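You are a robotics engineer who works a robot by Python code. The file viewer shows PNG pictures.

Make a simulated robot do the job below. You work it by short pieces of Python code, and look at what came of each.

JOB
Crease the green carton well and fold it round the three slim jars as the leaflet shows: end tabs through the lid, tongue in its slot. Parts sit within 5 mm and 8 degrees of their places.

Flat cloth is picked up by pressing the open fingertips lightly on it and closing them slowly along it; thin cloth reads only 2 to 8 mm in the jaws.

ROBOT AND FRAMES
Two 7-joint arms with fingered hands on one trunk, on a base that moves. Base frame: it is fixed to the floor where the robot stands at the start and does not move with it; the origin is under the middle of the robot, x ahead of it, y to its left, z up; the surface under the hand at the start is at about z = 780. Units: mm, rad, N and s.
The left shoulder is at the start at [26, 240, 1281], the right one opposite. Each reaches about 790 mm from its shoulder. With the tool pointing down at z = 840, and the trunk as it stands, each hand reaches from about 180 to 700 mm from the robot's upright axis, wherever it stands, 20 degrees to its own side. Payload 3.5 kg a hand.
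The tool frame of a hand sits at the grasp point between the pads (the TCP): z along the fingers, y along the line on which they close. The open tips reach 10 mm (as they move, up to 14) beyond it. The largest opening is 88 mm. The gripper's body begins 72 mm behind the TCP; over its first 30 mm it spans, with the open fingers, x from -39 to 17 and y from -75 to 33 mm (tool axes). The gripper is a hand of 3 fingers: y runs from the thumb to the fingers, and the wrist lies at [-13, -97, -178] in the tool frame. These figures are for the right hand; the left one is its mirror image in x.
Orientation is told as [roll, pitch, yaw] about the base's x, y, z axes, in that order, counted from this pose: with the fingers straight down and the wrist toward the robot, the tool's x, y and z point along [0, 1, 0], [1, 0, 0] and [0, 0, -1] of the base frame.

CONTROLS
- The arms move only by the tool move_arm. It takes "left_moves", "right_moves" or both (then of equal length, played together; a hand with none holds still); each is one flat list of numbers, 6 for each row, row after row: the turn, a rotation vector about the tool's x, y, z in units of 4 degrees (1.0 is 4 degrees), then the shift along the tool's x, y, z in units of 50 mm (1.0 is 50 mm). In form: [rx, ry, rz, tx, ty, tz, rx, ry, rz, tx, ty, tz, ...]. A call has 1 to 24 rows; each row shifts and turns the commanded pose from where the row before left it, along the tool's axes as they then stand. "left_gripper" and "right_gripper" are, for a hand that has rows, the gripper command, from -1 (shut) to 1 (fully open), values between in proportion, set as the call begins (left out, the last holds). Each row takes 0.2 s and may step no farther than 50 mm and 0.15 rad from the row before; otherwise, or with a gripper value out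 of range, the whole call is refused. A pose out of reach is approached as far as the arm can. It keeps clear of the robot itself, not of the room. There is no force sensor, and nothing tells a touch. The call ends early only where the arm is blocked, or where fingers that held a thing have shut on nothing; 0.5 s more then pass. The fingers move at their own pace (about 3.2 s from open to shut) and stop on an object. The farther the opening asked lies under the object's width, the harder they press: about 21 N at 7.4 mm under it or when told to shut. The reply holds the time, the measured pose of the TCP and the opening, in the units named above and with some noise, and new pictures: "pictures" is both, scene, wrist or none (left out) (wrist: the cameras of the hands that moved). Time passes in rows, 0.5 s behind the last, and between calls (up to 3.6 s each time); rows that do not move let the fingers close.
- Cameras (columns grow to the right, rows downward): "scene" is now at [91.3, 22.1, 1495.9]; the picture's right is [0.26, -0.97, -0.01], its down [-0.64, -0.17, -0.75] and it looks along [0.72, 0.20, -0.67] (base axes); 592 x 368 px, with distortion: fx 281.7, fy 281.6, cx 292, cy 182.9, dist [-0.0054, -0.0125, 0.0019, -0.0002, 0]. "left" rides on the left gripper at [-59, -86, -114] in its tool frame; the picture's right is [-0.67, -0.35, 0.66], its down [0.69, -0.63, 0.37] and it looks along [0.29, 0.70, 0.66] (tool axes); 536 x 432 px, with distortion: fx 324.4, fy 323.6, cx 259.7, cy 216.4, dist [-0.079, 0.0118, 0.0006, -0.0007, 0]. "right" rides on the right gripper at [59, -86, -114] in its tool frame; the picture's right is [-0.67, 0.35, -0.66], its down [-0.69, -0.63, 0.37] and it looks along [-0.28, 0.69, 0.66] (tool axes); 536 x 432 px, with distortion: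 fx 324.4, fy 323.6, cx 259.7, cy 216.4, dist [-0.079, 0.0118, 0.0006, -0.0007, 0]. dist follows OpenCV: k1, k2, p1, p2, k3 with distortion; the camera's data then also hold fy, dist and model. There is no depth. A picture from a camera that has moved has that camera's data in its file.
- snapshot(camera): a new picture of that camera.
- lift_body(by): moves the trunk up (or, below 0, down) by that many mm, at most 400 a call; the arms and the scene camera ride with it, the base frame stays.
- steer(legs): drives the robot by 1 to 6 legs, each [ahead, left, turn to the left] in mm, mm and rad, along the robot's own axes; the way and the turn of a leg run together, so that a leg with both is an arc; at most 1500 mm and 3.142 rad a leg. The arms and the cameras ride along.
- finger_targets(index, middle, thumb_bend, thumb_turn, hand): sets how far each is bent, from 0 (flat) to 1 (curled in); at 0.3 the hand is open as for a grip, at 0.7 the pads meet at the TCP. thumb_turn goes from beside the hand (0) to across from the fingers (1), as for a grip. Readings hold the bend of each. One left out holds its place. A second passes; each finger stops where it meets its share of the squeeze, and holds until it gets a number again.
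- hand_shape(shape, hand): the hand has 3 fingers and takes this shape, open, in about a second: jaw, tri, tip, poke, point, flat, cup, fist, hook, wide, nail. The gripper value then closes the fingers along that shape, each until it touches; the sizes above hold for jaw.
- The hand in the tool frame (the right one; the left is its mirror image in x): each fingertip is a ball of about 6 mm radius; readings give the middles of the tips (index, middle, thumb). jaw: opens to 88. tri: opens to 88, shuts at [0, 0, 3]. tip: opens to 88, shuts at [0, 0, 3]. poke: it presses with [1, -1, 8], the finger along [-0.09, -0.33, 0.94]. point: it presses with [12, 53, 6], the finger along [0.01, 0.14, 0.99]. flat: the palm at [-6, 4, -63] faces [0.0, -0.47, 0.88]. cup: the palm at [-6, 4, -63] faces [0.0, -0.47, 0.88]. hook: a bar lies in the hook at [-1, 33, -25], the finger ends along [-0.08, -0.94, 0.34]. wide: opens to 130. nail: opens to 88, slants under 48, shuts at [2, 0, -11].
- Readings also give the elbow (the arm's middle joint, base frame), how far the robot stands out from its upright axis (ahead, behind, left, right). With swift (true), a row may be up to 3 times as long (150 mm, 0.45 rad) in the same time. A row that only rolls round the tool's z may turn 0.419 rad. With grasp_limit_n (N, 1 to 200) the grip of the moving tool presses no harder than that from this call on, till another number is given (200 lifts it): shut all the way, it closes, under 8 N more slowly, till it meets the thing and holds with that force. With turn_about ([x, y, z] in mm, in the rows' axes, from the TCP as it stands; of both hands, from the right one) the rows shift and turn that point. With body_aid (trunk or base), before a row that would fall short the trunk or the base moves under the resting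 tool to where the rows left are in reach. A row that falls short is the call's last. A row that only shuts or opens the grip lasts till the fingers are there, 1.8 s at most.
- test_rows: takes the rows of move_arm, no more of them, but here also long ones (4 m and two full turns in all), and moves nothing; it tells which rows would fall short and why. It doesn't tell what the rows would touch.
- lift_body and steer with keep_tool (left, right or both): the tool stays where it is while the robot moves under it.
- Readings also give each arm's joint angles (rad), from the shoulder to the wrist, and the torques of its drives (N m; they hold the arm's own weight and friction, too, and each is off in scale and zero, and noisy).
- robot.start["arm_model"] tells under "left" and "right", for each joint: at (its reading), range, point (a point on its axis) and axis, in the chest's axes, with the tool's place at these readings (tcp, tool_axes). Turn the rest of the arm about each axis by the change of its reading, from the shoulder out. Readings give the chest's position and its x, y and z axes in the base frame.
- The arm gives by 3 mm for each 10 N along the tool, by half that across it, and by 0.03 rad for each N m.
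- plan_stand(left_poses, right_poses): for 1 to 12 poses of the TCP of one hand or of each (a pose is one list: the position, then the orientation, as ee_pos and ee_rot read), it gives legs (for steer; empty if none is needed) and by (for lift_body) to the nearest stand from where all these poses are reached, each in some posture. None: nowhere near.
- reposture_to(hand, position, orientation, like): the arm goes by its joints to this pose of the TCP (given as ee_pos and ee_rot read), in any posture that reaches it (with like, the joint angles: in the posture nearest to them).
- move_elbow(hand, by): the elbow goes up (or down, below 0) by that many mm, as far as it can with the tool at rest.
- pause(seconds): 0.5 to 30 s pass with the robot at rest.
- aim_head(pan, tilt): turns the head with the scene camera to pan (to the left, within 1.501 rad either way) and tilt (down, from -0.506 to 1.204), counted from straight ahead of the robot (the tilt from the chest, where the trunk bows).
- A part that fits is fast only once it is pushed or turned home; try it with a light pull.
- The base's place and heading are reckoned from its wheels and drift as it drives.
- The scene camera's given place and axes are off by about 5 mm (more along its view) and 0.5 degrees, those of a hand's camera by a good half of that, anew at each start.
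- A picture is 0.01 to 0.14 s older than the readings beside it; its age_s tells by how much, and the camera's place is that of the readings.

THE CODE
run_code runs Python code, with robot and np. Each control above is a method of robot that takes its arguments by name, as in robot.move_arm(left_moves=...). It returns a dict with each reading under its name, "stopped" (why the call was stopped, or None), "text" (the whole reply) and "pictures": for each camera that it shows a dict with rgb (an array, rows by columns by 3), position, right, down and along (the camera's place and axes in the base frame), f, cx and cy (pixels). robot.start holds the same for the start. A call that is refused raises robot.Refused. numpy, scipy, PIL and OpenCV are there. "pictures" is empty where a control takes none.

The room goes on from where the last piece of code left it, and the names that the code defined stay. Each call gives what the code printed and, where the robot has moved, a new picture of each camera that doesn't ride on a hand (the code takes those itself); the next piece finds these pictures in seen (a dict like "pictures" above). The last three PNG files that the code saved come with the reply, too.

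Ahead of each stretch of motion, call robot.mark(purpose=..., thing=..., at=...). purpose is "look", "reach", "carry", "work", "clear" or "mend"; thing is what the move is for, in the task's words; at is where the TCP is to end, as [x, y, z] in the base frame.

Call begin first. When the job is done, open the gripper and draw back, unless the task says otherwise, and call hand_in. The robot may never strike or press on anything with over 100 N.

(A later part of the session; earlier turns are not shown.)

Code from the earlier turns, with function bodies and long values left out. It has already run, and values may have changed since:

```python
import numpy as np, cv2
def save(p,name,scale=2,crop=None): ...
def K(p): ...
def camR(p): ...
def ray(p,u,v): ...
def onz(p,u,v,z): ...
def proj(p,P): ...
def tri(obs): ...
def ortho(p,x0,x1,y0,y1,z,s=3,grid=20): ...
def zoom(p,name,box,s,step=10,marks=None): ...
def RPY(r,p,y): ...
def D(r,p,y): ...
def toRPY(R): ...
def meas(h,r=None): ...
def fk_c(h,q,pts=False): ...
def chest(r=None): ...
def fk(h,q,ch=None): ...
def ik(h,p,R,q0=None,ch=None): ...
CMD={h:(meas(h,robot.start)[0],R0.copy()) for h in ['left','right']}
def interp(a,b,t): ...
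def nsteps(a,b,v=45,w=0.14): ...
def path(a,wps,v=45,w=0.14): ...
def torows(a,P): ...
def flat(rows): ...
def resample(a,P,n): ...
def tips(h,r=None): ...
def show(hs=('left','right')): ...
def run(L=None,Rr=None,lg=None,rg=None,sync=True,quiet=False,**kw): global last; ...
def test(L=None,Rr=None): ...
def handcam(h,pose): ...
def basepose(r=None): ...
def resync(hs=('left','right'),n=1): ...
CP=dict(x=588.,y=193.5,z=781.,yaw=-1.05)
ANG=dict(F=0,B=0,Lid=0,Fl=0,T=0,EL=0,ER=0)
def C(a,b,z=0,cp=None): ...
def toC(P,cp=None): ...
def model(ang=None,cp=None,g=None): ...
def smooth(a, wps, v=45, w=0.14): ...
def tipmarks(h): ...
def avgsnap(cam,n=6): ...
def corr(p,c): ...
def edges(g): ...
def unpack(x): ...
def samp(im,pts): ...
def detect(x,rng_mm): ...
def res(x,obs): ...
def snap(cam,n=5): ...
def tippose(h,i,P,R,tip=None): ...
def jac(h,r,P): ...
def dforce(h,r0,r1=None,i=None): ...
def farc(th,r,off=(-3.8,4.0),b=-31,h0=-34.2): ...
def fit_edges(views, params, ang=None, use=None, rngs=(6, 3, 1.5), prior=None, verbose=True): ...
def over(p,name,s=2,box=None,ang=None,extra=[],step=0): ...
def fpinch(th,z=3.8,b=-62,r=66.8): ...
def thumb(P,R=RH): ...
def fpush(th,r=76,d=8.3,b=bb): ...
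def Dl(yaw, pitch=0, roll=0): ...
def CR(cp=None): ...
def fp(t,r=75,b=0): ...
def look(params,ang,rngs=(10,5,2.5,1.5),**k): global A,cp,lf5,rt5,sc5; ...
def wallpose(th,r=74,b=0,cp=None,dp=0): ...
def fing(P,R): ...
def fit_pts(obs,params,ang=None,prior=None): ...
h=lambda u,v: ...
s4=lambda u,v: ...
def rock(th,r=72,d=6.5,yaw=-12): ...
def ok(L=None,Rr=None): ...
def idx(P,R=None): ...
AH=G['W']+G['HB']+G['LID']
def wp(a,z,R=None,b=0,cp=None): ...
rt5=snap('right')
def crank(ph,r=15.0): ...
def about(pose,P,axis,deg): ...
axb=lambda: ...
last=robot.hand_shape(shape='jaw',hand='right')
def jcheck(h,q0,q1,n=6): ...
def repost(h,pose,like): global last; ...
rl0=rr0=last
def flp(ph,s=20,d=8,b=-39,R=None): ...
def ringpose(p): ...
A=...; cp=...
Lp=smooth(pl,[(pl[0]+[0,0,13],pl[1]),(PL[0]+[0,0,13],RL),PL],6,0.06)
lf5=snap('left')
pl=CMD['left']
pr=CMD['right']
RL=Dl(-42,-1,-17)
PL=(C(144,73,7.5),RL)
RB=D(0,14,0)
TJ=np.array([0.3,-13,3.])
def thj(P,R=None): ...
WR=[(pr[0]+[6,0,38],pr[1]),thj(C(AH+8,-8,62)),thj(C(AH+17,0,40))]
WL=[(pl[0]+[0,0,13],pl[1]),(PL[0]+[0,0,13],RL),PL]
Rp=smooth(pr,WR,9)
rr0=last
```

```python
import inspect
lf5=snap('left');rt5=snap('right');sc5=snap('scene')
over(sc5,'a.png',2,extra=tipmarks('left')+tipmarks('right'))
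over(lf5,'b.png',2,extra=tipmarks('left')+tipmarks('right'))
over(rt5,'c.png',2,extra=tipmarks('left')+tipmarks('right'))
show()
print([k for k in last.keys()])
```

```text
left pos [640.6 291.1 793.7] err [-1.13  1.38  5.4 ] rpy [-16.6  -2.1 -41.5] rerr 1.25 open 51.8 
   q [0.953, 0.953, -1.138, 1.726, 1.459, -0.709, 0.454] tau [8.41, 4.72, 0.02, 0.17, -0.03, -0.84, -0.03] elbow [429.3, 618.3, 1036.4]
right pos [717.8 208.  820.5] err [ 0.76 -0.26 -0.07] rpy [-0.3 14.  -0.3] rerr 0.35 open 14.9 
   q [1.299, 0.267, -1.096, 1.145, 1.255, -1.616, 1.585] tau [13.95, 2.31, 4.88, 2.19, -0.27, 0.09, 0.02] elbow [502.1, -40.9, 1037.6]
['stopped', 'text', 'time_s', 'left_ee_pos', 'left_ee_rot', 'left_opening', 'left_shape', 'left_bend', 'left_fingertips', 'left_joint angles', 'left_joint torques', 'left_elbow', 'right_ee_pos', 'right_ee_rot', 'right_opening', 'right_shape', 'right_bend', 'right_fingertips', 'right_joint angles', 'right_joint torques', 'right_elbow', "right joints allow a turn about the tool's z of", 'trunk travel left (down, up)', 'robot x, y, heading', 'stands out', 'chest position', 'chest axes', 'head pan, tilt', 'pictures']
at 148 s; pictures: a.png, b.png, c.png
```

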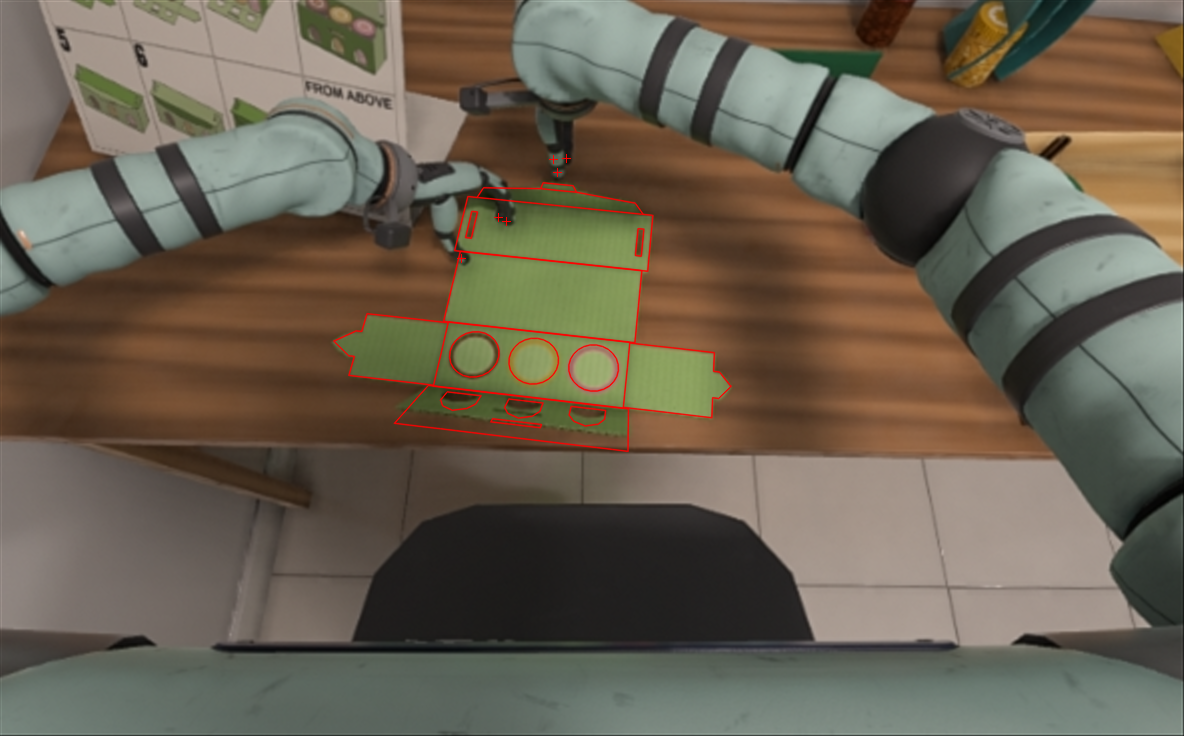

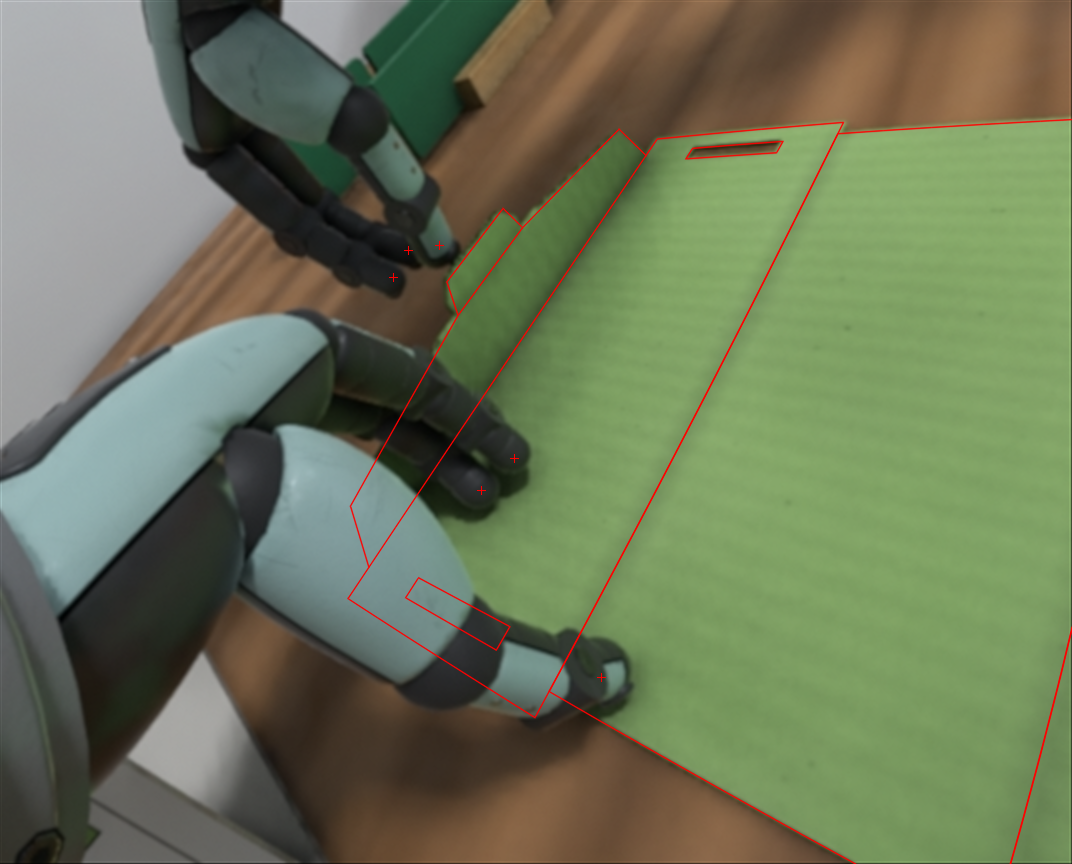

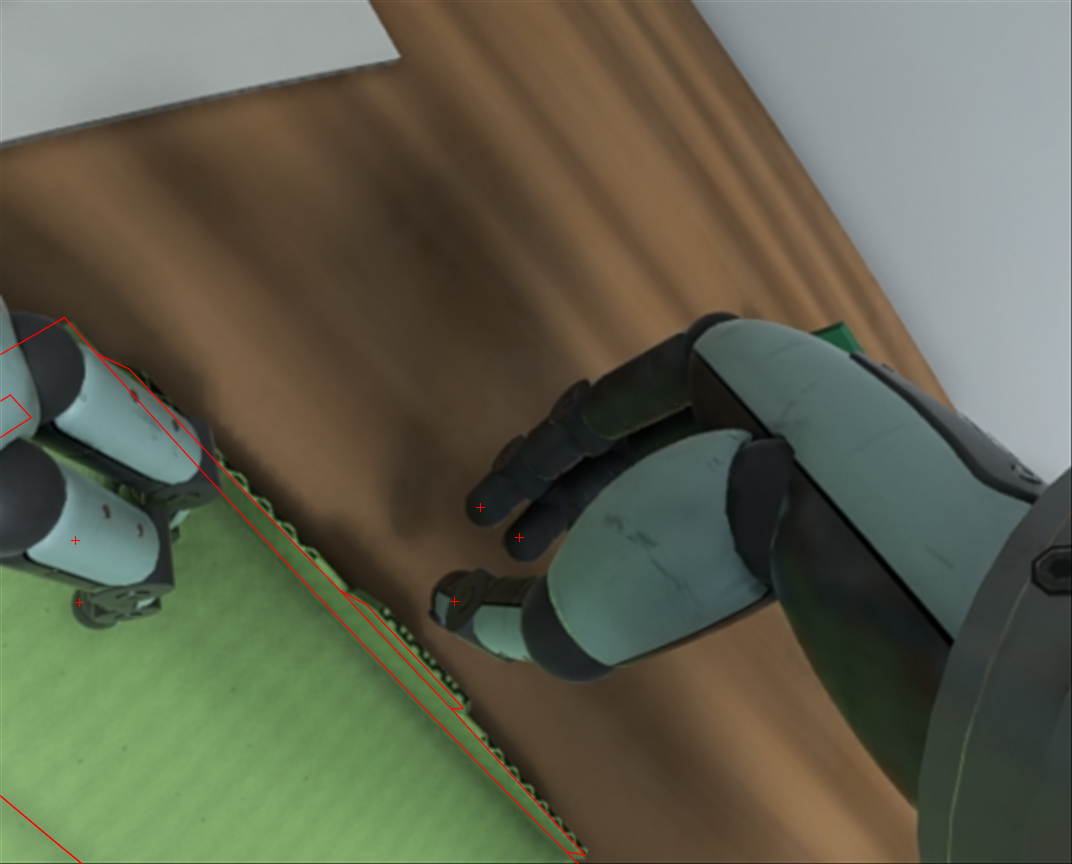

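```python
def tg(ph,ta,s=6.5,d=9.3,b=1.0):
    p=np.radians(ph);t=np.radians(ph+ta)
    a=AH+29*np.cos(p)+s*np.cos(t)+d*np.sin(t);z=29*np.sin(p)+s*np.sin(t)-d*np.cos(t)
    return C(a,b,z)
W_=[thj(tg(105,0)),thj(tg(118,0)),thj(tg(123,15)),thj(tg(123,35)),thj(tg(123,55)),thj(tg(123,70))]
for w_ in W_: print(toC(w_[0]+w_[1]@TJ).round(1))
robot.mark(purpose='work',thing='carton tongue',at=[float(v) for v in W_[-1][0]])
run(Rr=W_)
print(dforce('right',rr0,i=2),[toC(t).round(1) for t in tips('right')])
lf5=snap('left');rt5=snap('right')
over(lf5,'b.png',5,(160,50,360,260),ang={'Fl':123,'T':70},extra=tipmarks('left')+tipmarks('right'))
over(rt5,'c.png',4,(30,200,330,432),ang={'Fl':123,'T':70},extra=tipmarks('left')+tipmarks('right'));
```

```text
[198.2   1.   36.7]
[189.9   1.   35.7]
[184.    1.   35.6]
[180.1   1.   35.4]
[176.4   1.   33.8]
[174.2   1.   31.9]
right pos [680.2 211.2 813.4] err [-0.87 -0.6   0.91] rpy [-0.1 14.  -0.3] rerr 0.28 open 14.2 
   q [1.243, 0.307, -1.124, 1.328, 1.25, -1.703, 1.733] tau [13.44, 1.53, 5.04, 1.81, -0.27, 0.12, -0.05] elbow [492.9, -56.8, 1024.0]
[-0.05 -0.03  0.71] [array([197.6,   7.9,  25.9]), array([200.7,  -5.4,  26.3]), array([166.7,  -0.6,  33.7])]
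at 150 s; pictures: scene, b.png, c.png
```

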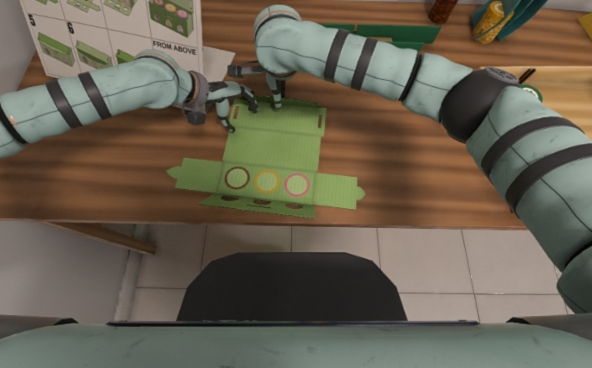

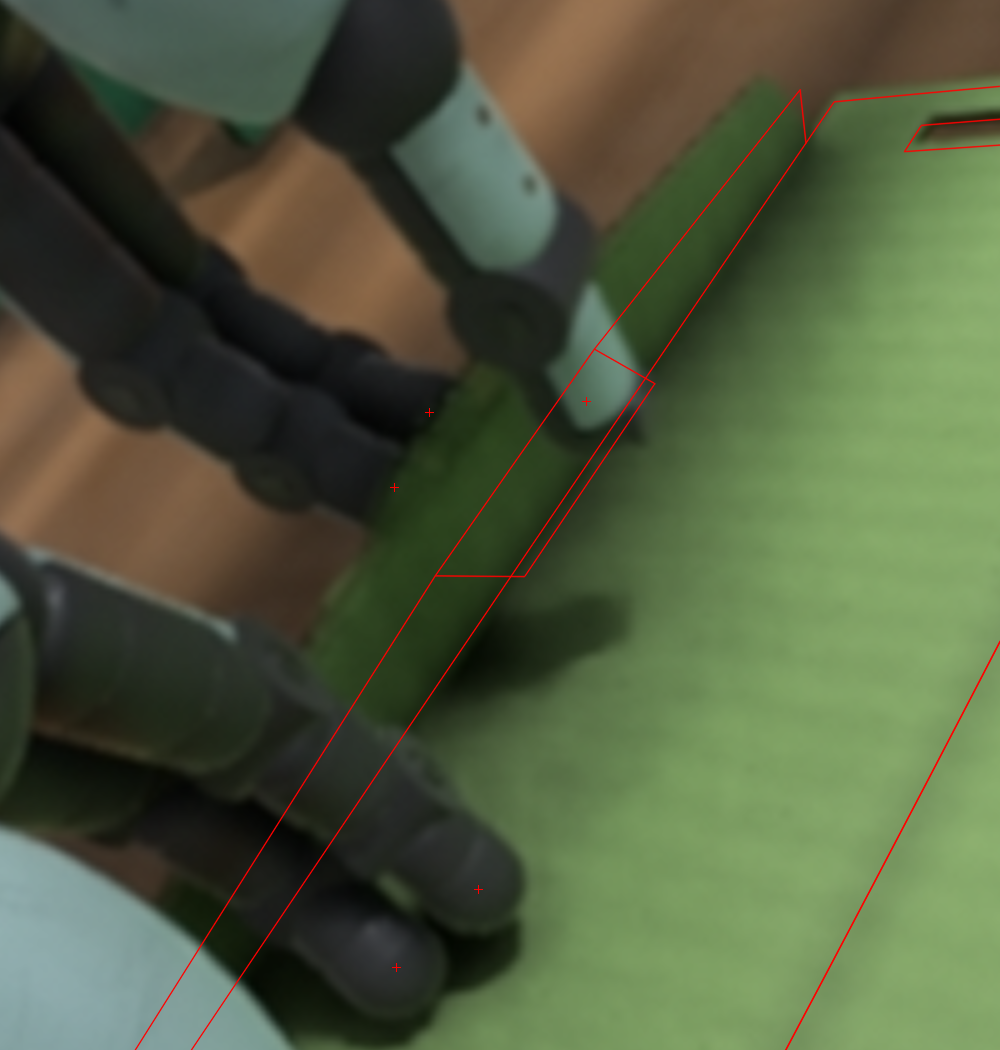

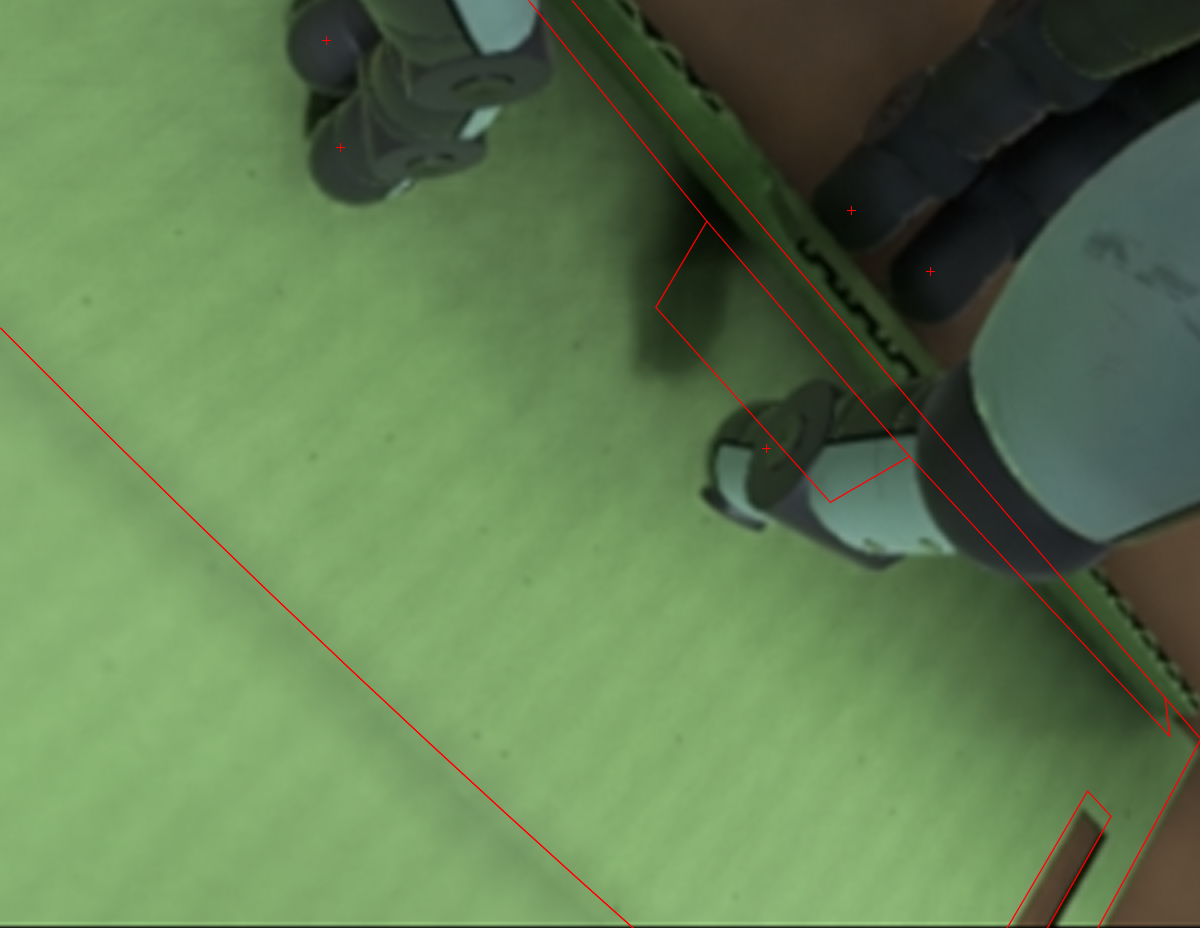

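```python
print(last['right_bend'],last['right_fingertips'],TJ)
r_=robot.snapshot(camera='right');print({k:v for k,v in r_.items() if k not in('pictures','text')})
lf5=snap('left',9);rt5=snap('right',9);sc5=snap('scene')
def gam(p,g=0.55):
    q=dict(p);q['rgb']=(255*(p['rgb']/255.)**g).astype(np.uint8);return q
zoom(gam(lf5),'b.png',(200,80,320,220),8,10)
zoom(gam(rt5),'c.png',(170,220,290,350),8,10);
zoom(gam(sc5),'a.png',(230,70,340,140),10,10);
```

```text
[0.63, 0.64, 0.62, 1.0] [[4.7, 12.9, 3.7], [-8.9, 14.1, 3.0], [0.2, -19.8, 3.8]] [  0.3 -13.    3. ]
{'stopped': None, 'taken': ''}
at 150 s; pictures: b.png, c.png, a.png
```

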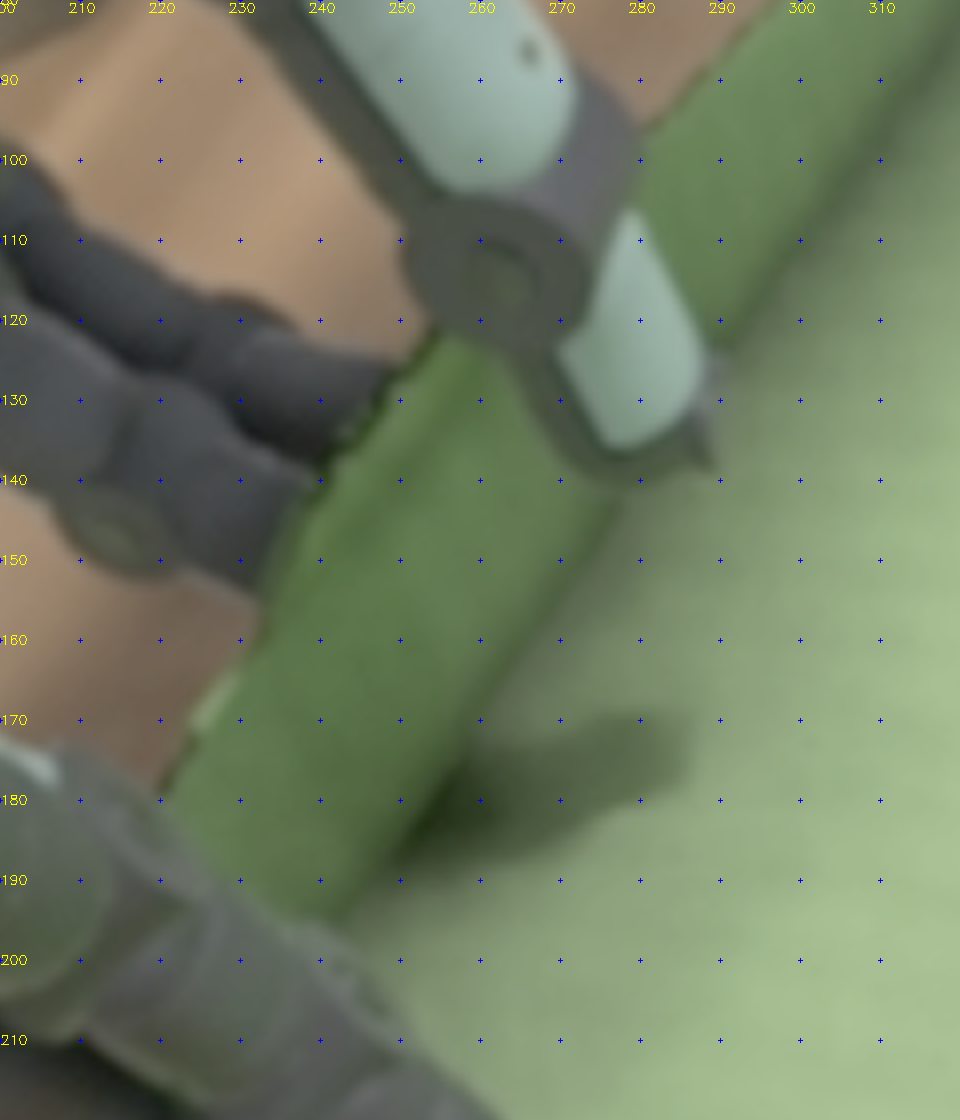

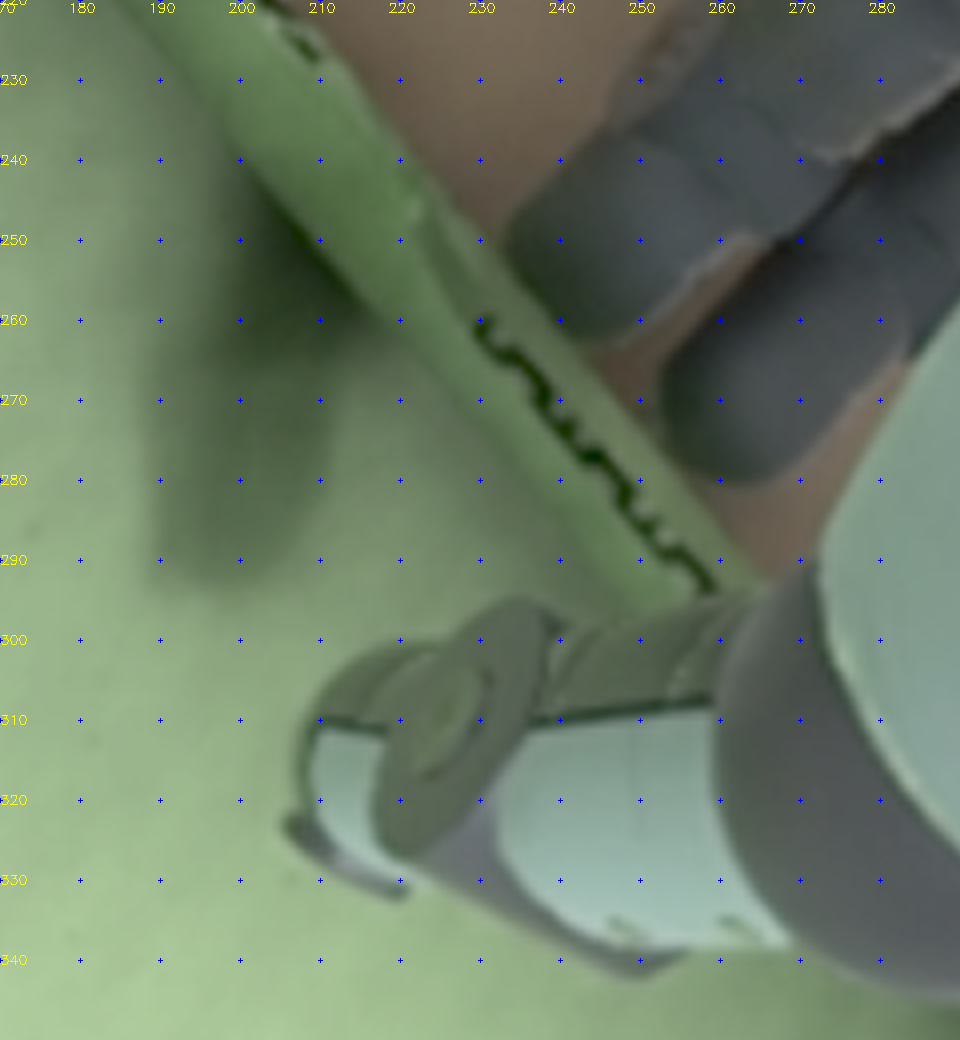

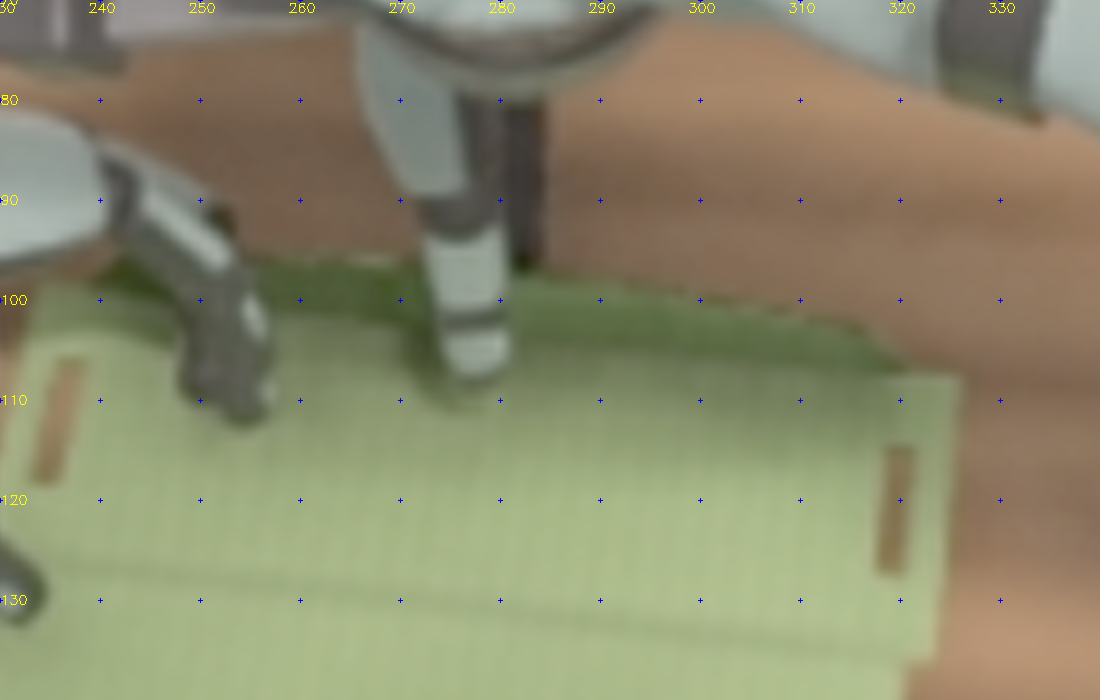

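```python
A,cp=fit_edges([sc5,lf5,rt5],['x','y','yaw','Fl'],ang={'Fl':107,'T':25},use=['B','Lid','Fl','EL','ER'],rngs=(5,2.5,1.5))
CP.update(cp)
A2,_=fit_pts([(rt5,'T',2,(229,261)),(lf5,'T',2,(240,141)),(rt5,'T',3,(221,246))],['Fl','T'],ang=A,prior={'Fl':2})
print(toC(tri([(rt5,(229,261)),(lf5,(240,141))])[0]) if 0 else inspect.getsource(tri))
over(gam(lf5),'b.png',6,(180,50,340,220),ang=A2,extra=tipmarks('right'))
over(gam(rt5),'c.png',6,(140,190,300,360),ang=A2,extra=tipmarks('right'));
```

```text
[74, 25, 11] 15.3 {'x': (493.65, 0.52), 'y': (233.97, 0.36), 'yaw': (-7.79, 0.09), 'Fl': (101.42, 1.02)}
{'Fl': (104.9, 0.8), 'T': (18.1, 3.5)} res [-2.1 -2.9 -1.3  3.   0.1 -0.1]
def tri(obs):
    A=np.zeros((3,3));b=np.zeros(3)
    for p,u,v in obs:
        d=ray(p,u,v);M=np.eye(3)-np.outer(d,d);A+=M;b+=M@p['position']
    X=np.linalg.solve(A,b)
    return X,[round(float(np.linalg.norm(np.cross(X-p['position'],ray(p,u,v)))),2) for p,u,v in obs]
at 150 s; pictures: b.png, c.png
```

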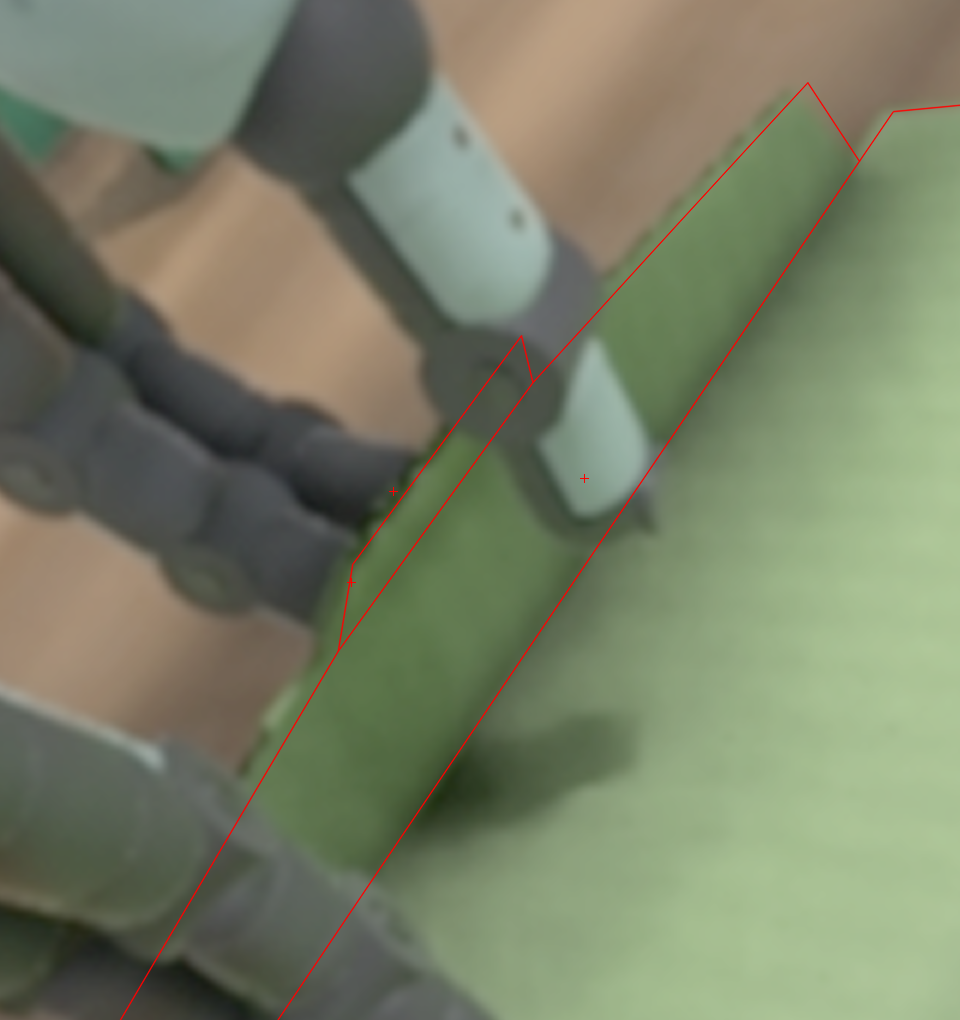

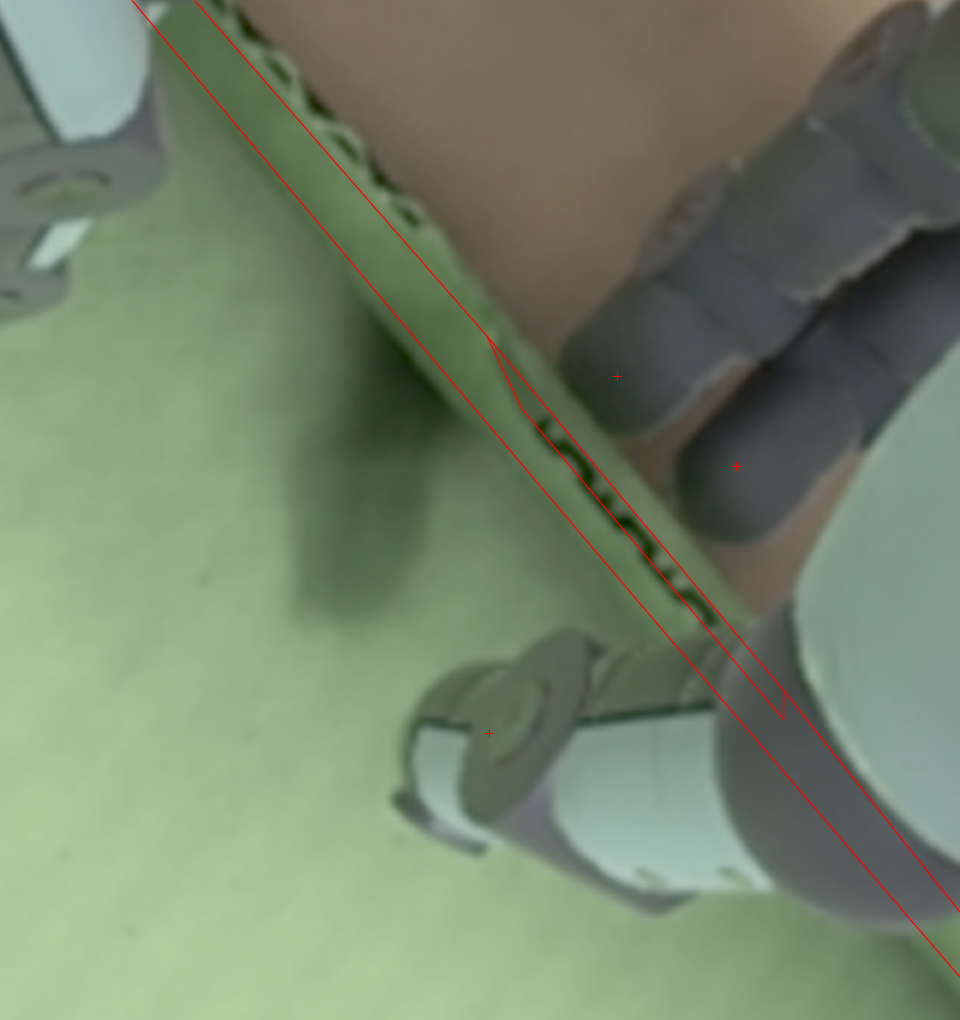

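```python
X,e=tri([(lf5,262,116),(rt5,226,309)]);print(toC(X),e)
p,R=meas('right');print('knuckle in tool',R.T@(X-p))
print([toC(t).round(1) for t in tips('right')],[toC(t).round(1) for t in tips('left')])
print(last['left_bend'],last['left_fingertips'])
zoom(gam(lf5,.7),'b.png',(60,0,400,260),3,20);
print(last['text'])
```

```text
[165.1    6.88  50.08] [0.43, 0.43]
knuckle in tool [  7.08 -25.64 -11.65]
[array([198.8,   8.9,  25.9]), array([201.9,  -4.4,  26.3]), array([167.9,   0.3,  33.7])] [array([161.1,  53.8,  12.4]), array([168.8,  64.3,   8.7]), array([110.5,  94.2,   9.6])]
[0.46, 0.46, 0.46, 0.99] [[-4.6, 31.1, 3.2], [8.9, 31.5, 3.0], [0.7, -33.5, 2.1]]
time_s: 149.7
left_ee_pos: [640.8, 290.1, 793.8]
left_ee_rot: [-0.29, -0.036, -0.725]
left_opening: 52.4
left_shape: jaw
left_bend: [0.46, 0.46, 0.46, 0.99]
left_fingertips: [[-4.6, 31.1, 3.2], [8.9, 31.5, 3.0], [0.7, -33.5, 2.1]]
left_joint angles: [0.951, 0.953, -1.138, 1.726, 1.456, -0.707, 0.454]
left_joint torques: [9.67, 4.54, 0.53, -0.27, -0.13, -0.77, -0.1]
left_elbow: [428.4, 617.3, 1034.9]
right_ee_pos: [680.2, 211.2, 813.4]
right_ee_rot: [-0.002, 0.244, -0.005]
right_opening: 14.2
right_shape: jaw
right_bend: [0.63, 0.64, 0.62, 1.0]
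right_fingertips: [[4.7, 12.9, 3.7], [-8.9, 14.1, 3.0], [0.2, -19.8, 3.8]]
right_joint angles: [1.243, 0.307, -1.124, 1.328, 1.25, -1.703, 1.733]
right_joint torques: [13.44, 1.53, 5.04, 1.81, -0.27, 0.12, -0.05]
right_elbow: [492.9, -56.8, 1024.0]
right joints allow a turn about the tool's z of: [1.047, -1.745]
trunk travel left (down, up): [-224.0, 230.0]
robot x, y, heading: [154.9, 187.4, -0.009]
stands out: [581.0, 261.0, 502.0, 313.0]
chest position: [166.6, 189.2, 1148.8]
chest axes: [[0.9899, -0.0111, -0.1413], [0.011, 0.9999, -0.0013], [0.1413, -0.0003, 0.99]]
head pan, tilt: [0.002, 1.051]
at 150 s; pictures: b.png
```

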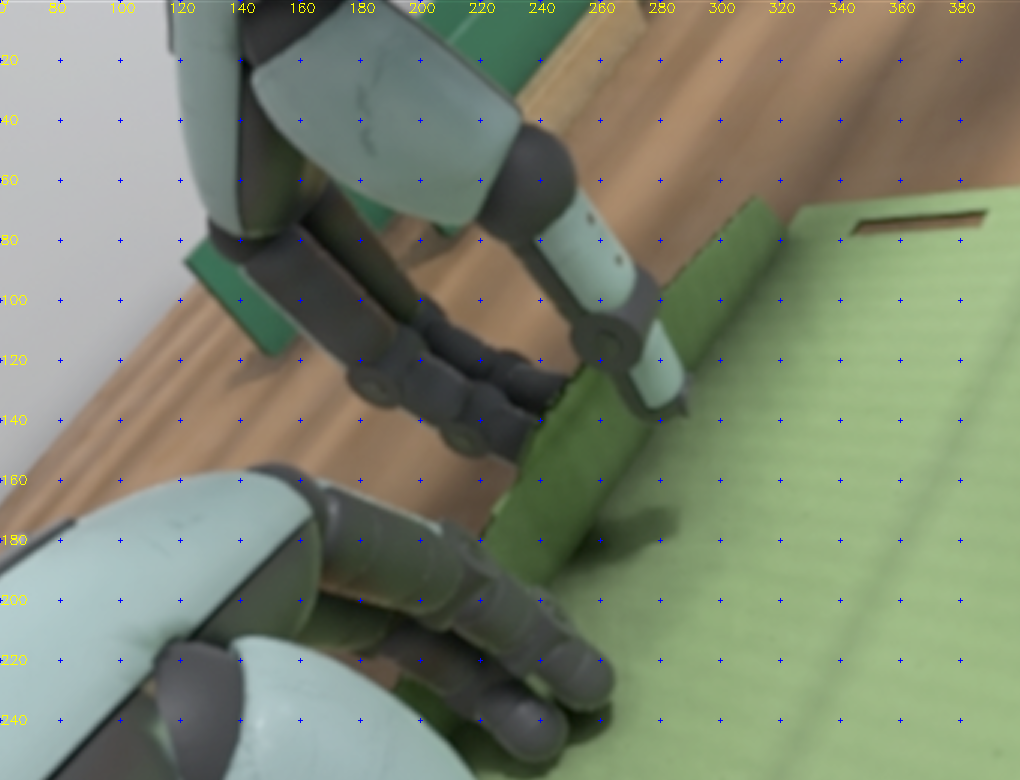

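```python
TJ2=np.array([0.2,-19.8,3.8])
def th2(a,z,R=RB,b=1.,tip=None): return tippose('right',2,C(a,b,z),R,TJ2 if tip is None else tip)
W_=[th2(171,43),th2(180,47)]
robot.mark(purpose='mend',thing='carton tongue',at=[float(v) for v in W_[-1][0]])
run(Rr=W_)
print(last['right_bend'],last['right_fingertips'],[toC(t).round(1) for t in tips('right')])
lf5=snap('left',9);rt5=snap('right',9);sc5=snap('scene')
A,cp=fit_edges([sc5,lf5,rt5],['x','y','yaw','Fl'],ang={'Fl':93,'T':20},use=['B','Lid','Fl','EL','ER'],rngs=(5,2.5,1.5))
CP.update(cp)
over(gam(lf5),'b.png',6,(180,30,340,200),ang=A,extra=tipmarks('right'))
over(gam(rt5),'c.png',6,(140,210,300,380),ang=A,extra=tipmarks('right'));
```

```text
right pos [692.3 210.4 825.6] err [ 0.05  0.04 -1.1 ] rpy [-0.3 14.  -0.2] rerr 0.32 open 13.3 
   q [1.271, 0.304, -1.101, 1.297, 1.276, -1.71, 1.703] tau [13.69, 2.27, 5.27, 2.14, -0.2, 0.07, -0.01] elbow [497.3, -52.6, 1035.0]
[0.63, 0.64, 0.64, 1.0] [[4.9, 13.1, 4.4], [-8.9, 14.1, 3.0], [-0.9, -14.4, 2.9]] [array([210.9,   9.9,  37.3]), array([214. ,  -3.6,  38.5]), array([185.6,   0.7,  45.5])]
[78, 27, 10] 19.1 {'x': (493.14, 0.54), 'y': (234.19, 0.39), 'yaw': (-7.81, 0.1), 'Fl': (90.0, 1.19)}
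at 151 s; pictures: scene, b.png, c.png
```

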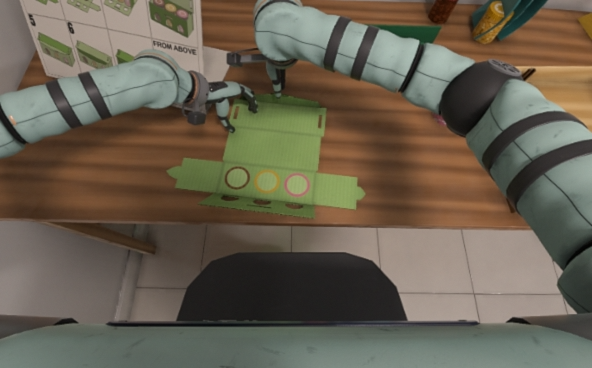

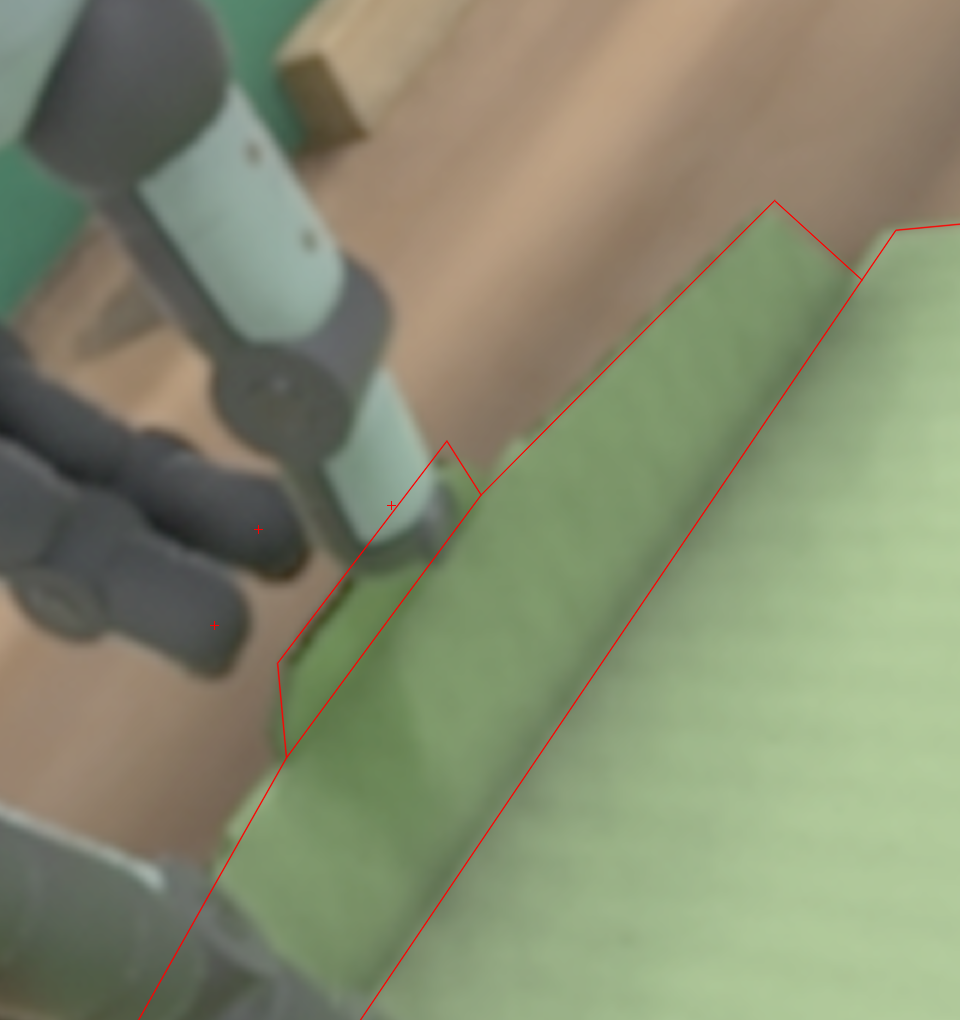

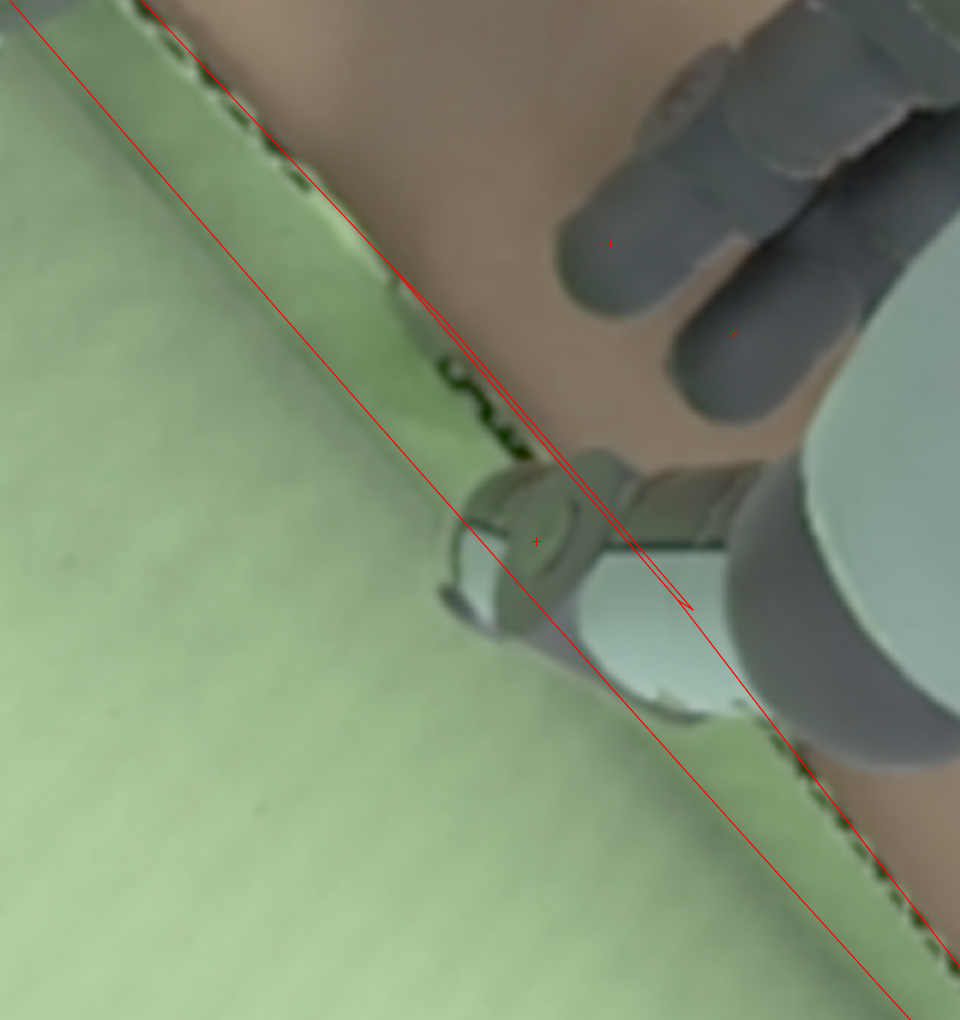

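```python
TJ2=np.array([0.,-13.8,3.])
R20=D(0,20,0)
W_=[th2(192,48,D(0,17,0)),th2(196.5,46,R20),th2(193,42,R20),th2(187,38,R20),th2(183,35,R20)]
ok(Rr=W_)
robot.mark(purpose='work',thing='carton tongue',at=[float(v) for v in W_[-1][0]])
run(Rr=W_)
def rep():
    print(last['right_bend'],last['right_fingertips'],[toC(t).round(1) for t in tips('right')],dforce('right',rr0,i=2).round(1))
rep()
def lk(ang,bl=(180,30,340,200),br=(140,210,300,380)):
    global lf5,rt5,sc5,A,cp
    lf5=snap('left',9);rt5=snap('right',9);sc5=snap('scene')
    A,cp=fit_edges([sc5,lf5,rt5],['x','y','yaw','Fl'],ang=ang,use=['B','Lid','Fl','EL','ER'],rngs=(5,2.5,1.5),prior=dict(x=1,y=1,yaw=.5))
    over(gam(lf5),'b.png',6,bl,ang=A,extra=tipmarks('right'))
    over(gam(rt5),'c.png',6,br,ang=A,extra=tipmarks('right'))
lk({'Fl':108,'T':72})
```

```text
right pos [688.9 211.1 813.3] err [ 0.33  0.78 -0.6 ] rpy [ 0.3 20.2  0.2] rerr 0.34 open 15.9 
   q [1.271, 0.271, -1.075, 1.183, 1.363, -1.702, 1.607] tau [13.1, 2.02, 4.54, 1.26, -0.35, 0.0, -0.02] elbow [498.4, -41.6, 1030.4]
[0.63, 0.64, 0.62, 1.0] [[4.9, 13.1, 4.4], [-8.9, 14.1, 3.0], [0.1, -15.9, 2.3]] [array([207.1,  10.1,  23.9]), array([210.4,  -3.4,  24.8]), array([181.5,   1.6,  35.8])] [-0.4  0.3  2.2]
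[76, 27, 9] 23.7 {'x': (493.37, 0.46), 'y': (234.32, 0.36), 'yaw': (-7.81, 0.09), 'Fl': (105.32, 0.92)}
at 153 s; pictures: scene, b.png, c.png
```

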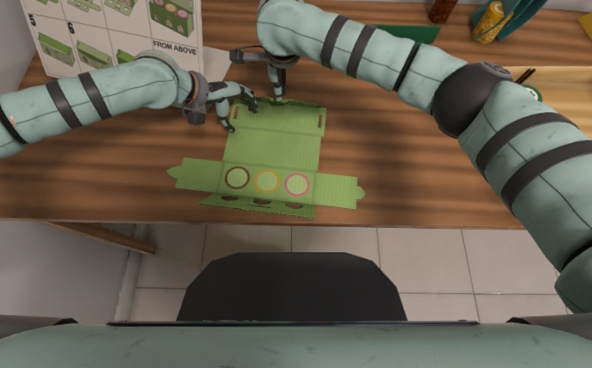

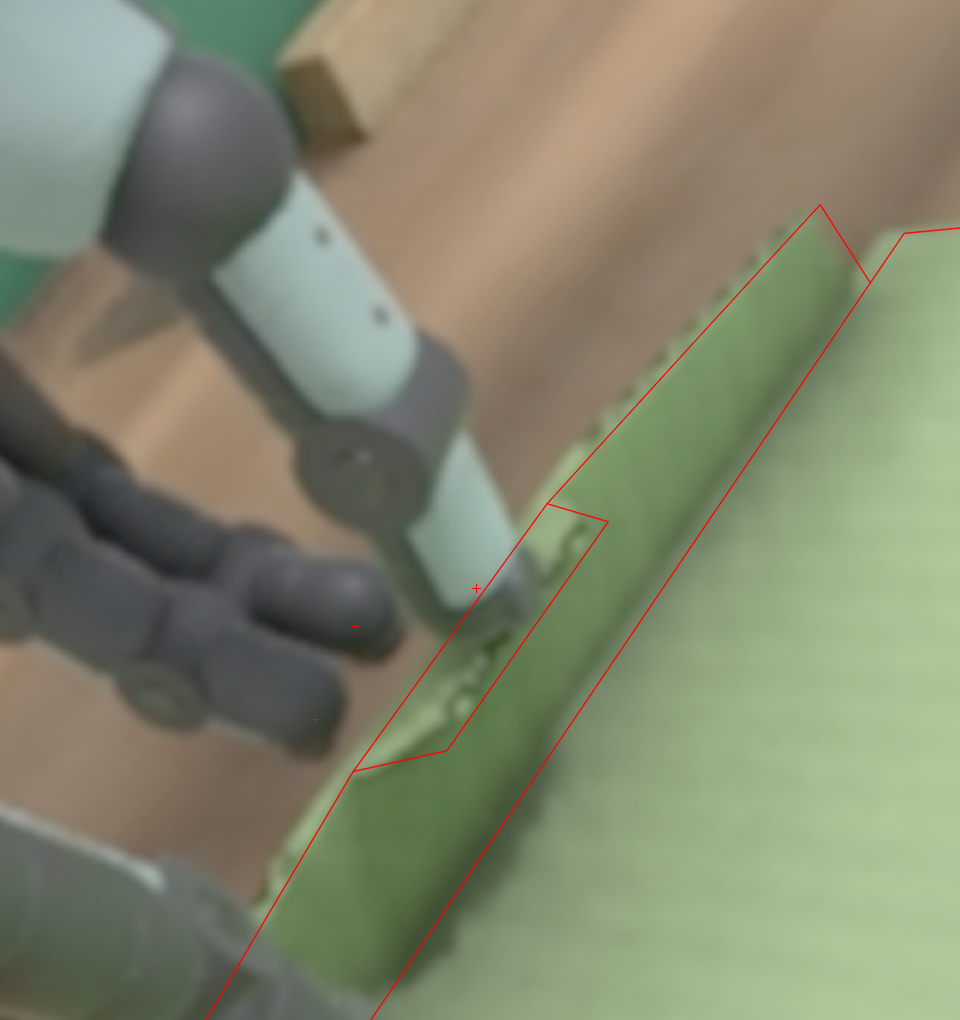

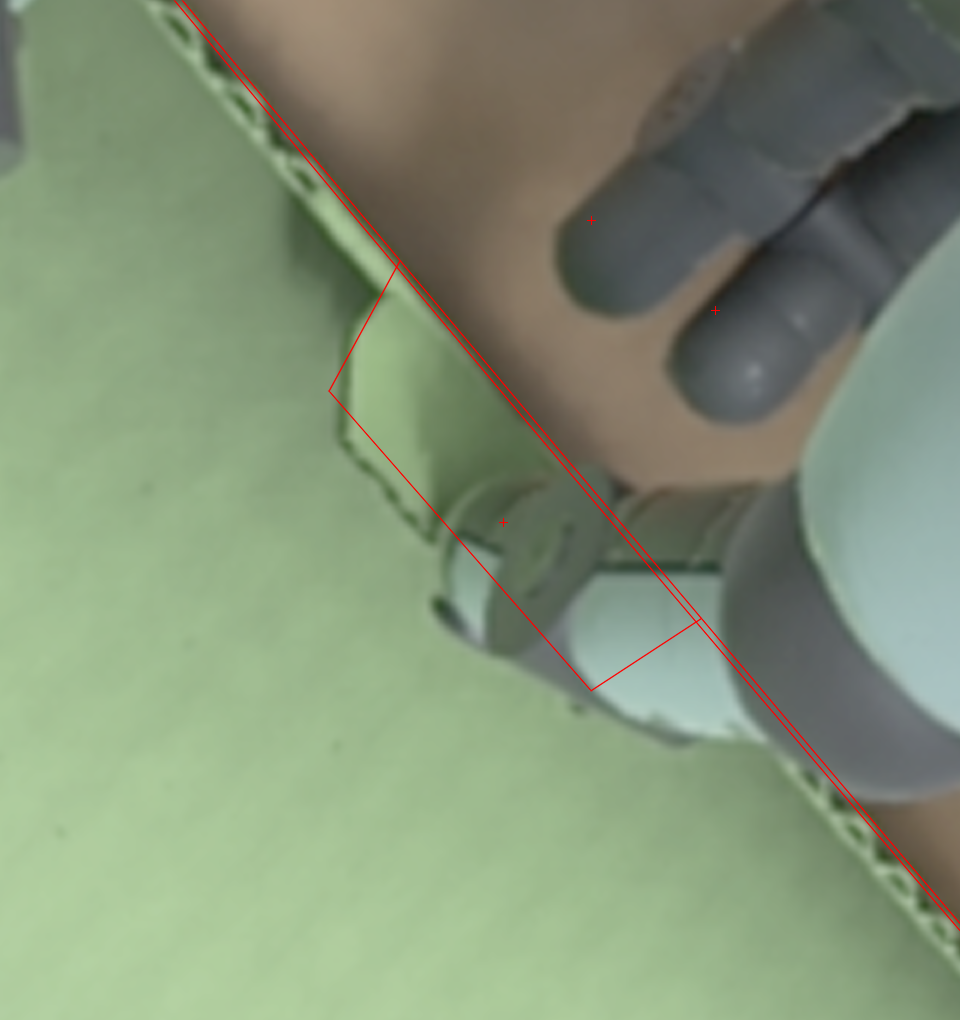

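```python
W_=[th2(183,31,D(0,17,0)),th2(183,27.5,D(0,13,0)),th2(183,24.5,D(0,9,0))]
robot.mark(purpose='work',thing='carton tongue',at=[float(v) for v in W_[-1][0]])
run(Rr=W_);rep()
lk({'Fl':100,'T':140})
```

```text
right pos [689.8 208.2 805.1] err [ 1.12 -2.12 -1.01] rpy [-0.3  9.3  0.1] rerr 0.46 open 13.4 
   q [1.22, 0.316, -1.141, 1.353, 1.136, -1.653, 1.74] tau [12.34, 1.71, 4.64, 1.55, -0.32, -0.02, -0.04] elbow [493.1, -62.7, 1018.6]
[0.63, 0.64, 0.64, 1.0] [[4.9, 13.1, 4.4], [-8.9, 14.1, 3.0], [-0.1, -11.3, 2.4]] [array([209.8,   7.5,  17.8]), array([212.9,  -6. ,  19.1]), array([187. ,  -0.7,  23.8])] [-0.6  0.5  2.3]
[74, 27, 11] 24.5 {'x': (493.29, 0.46), 'y': (234.33, 0.35), 'yaw': (-7.88, 0.09), 'Fl': (94.34, 1.02)}
at 154 s; pictures: scene, b.png, c.png
```

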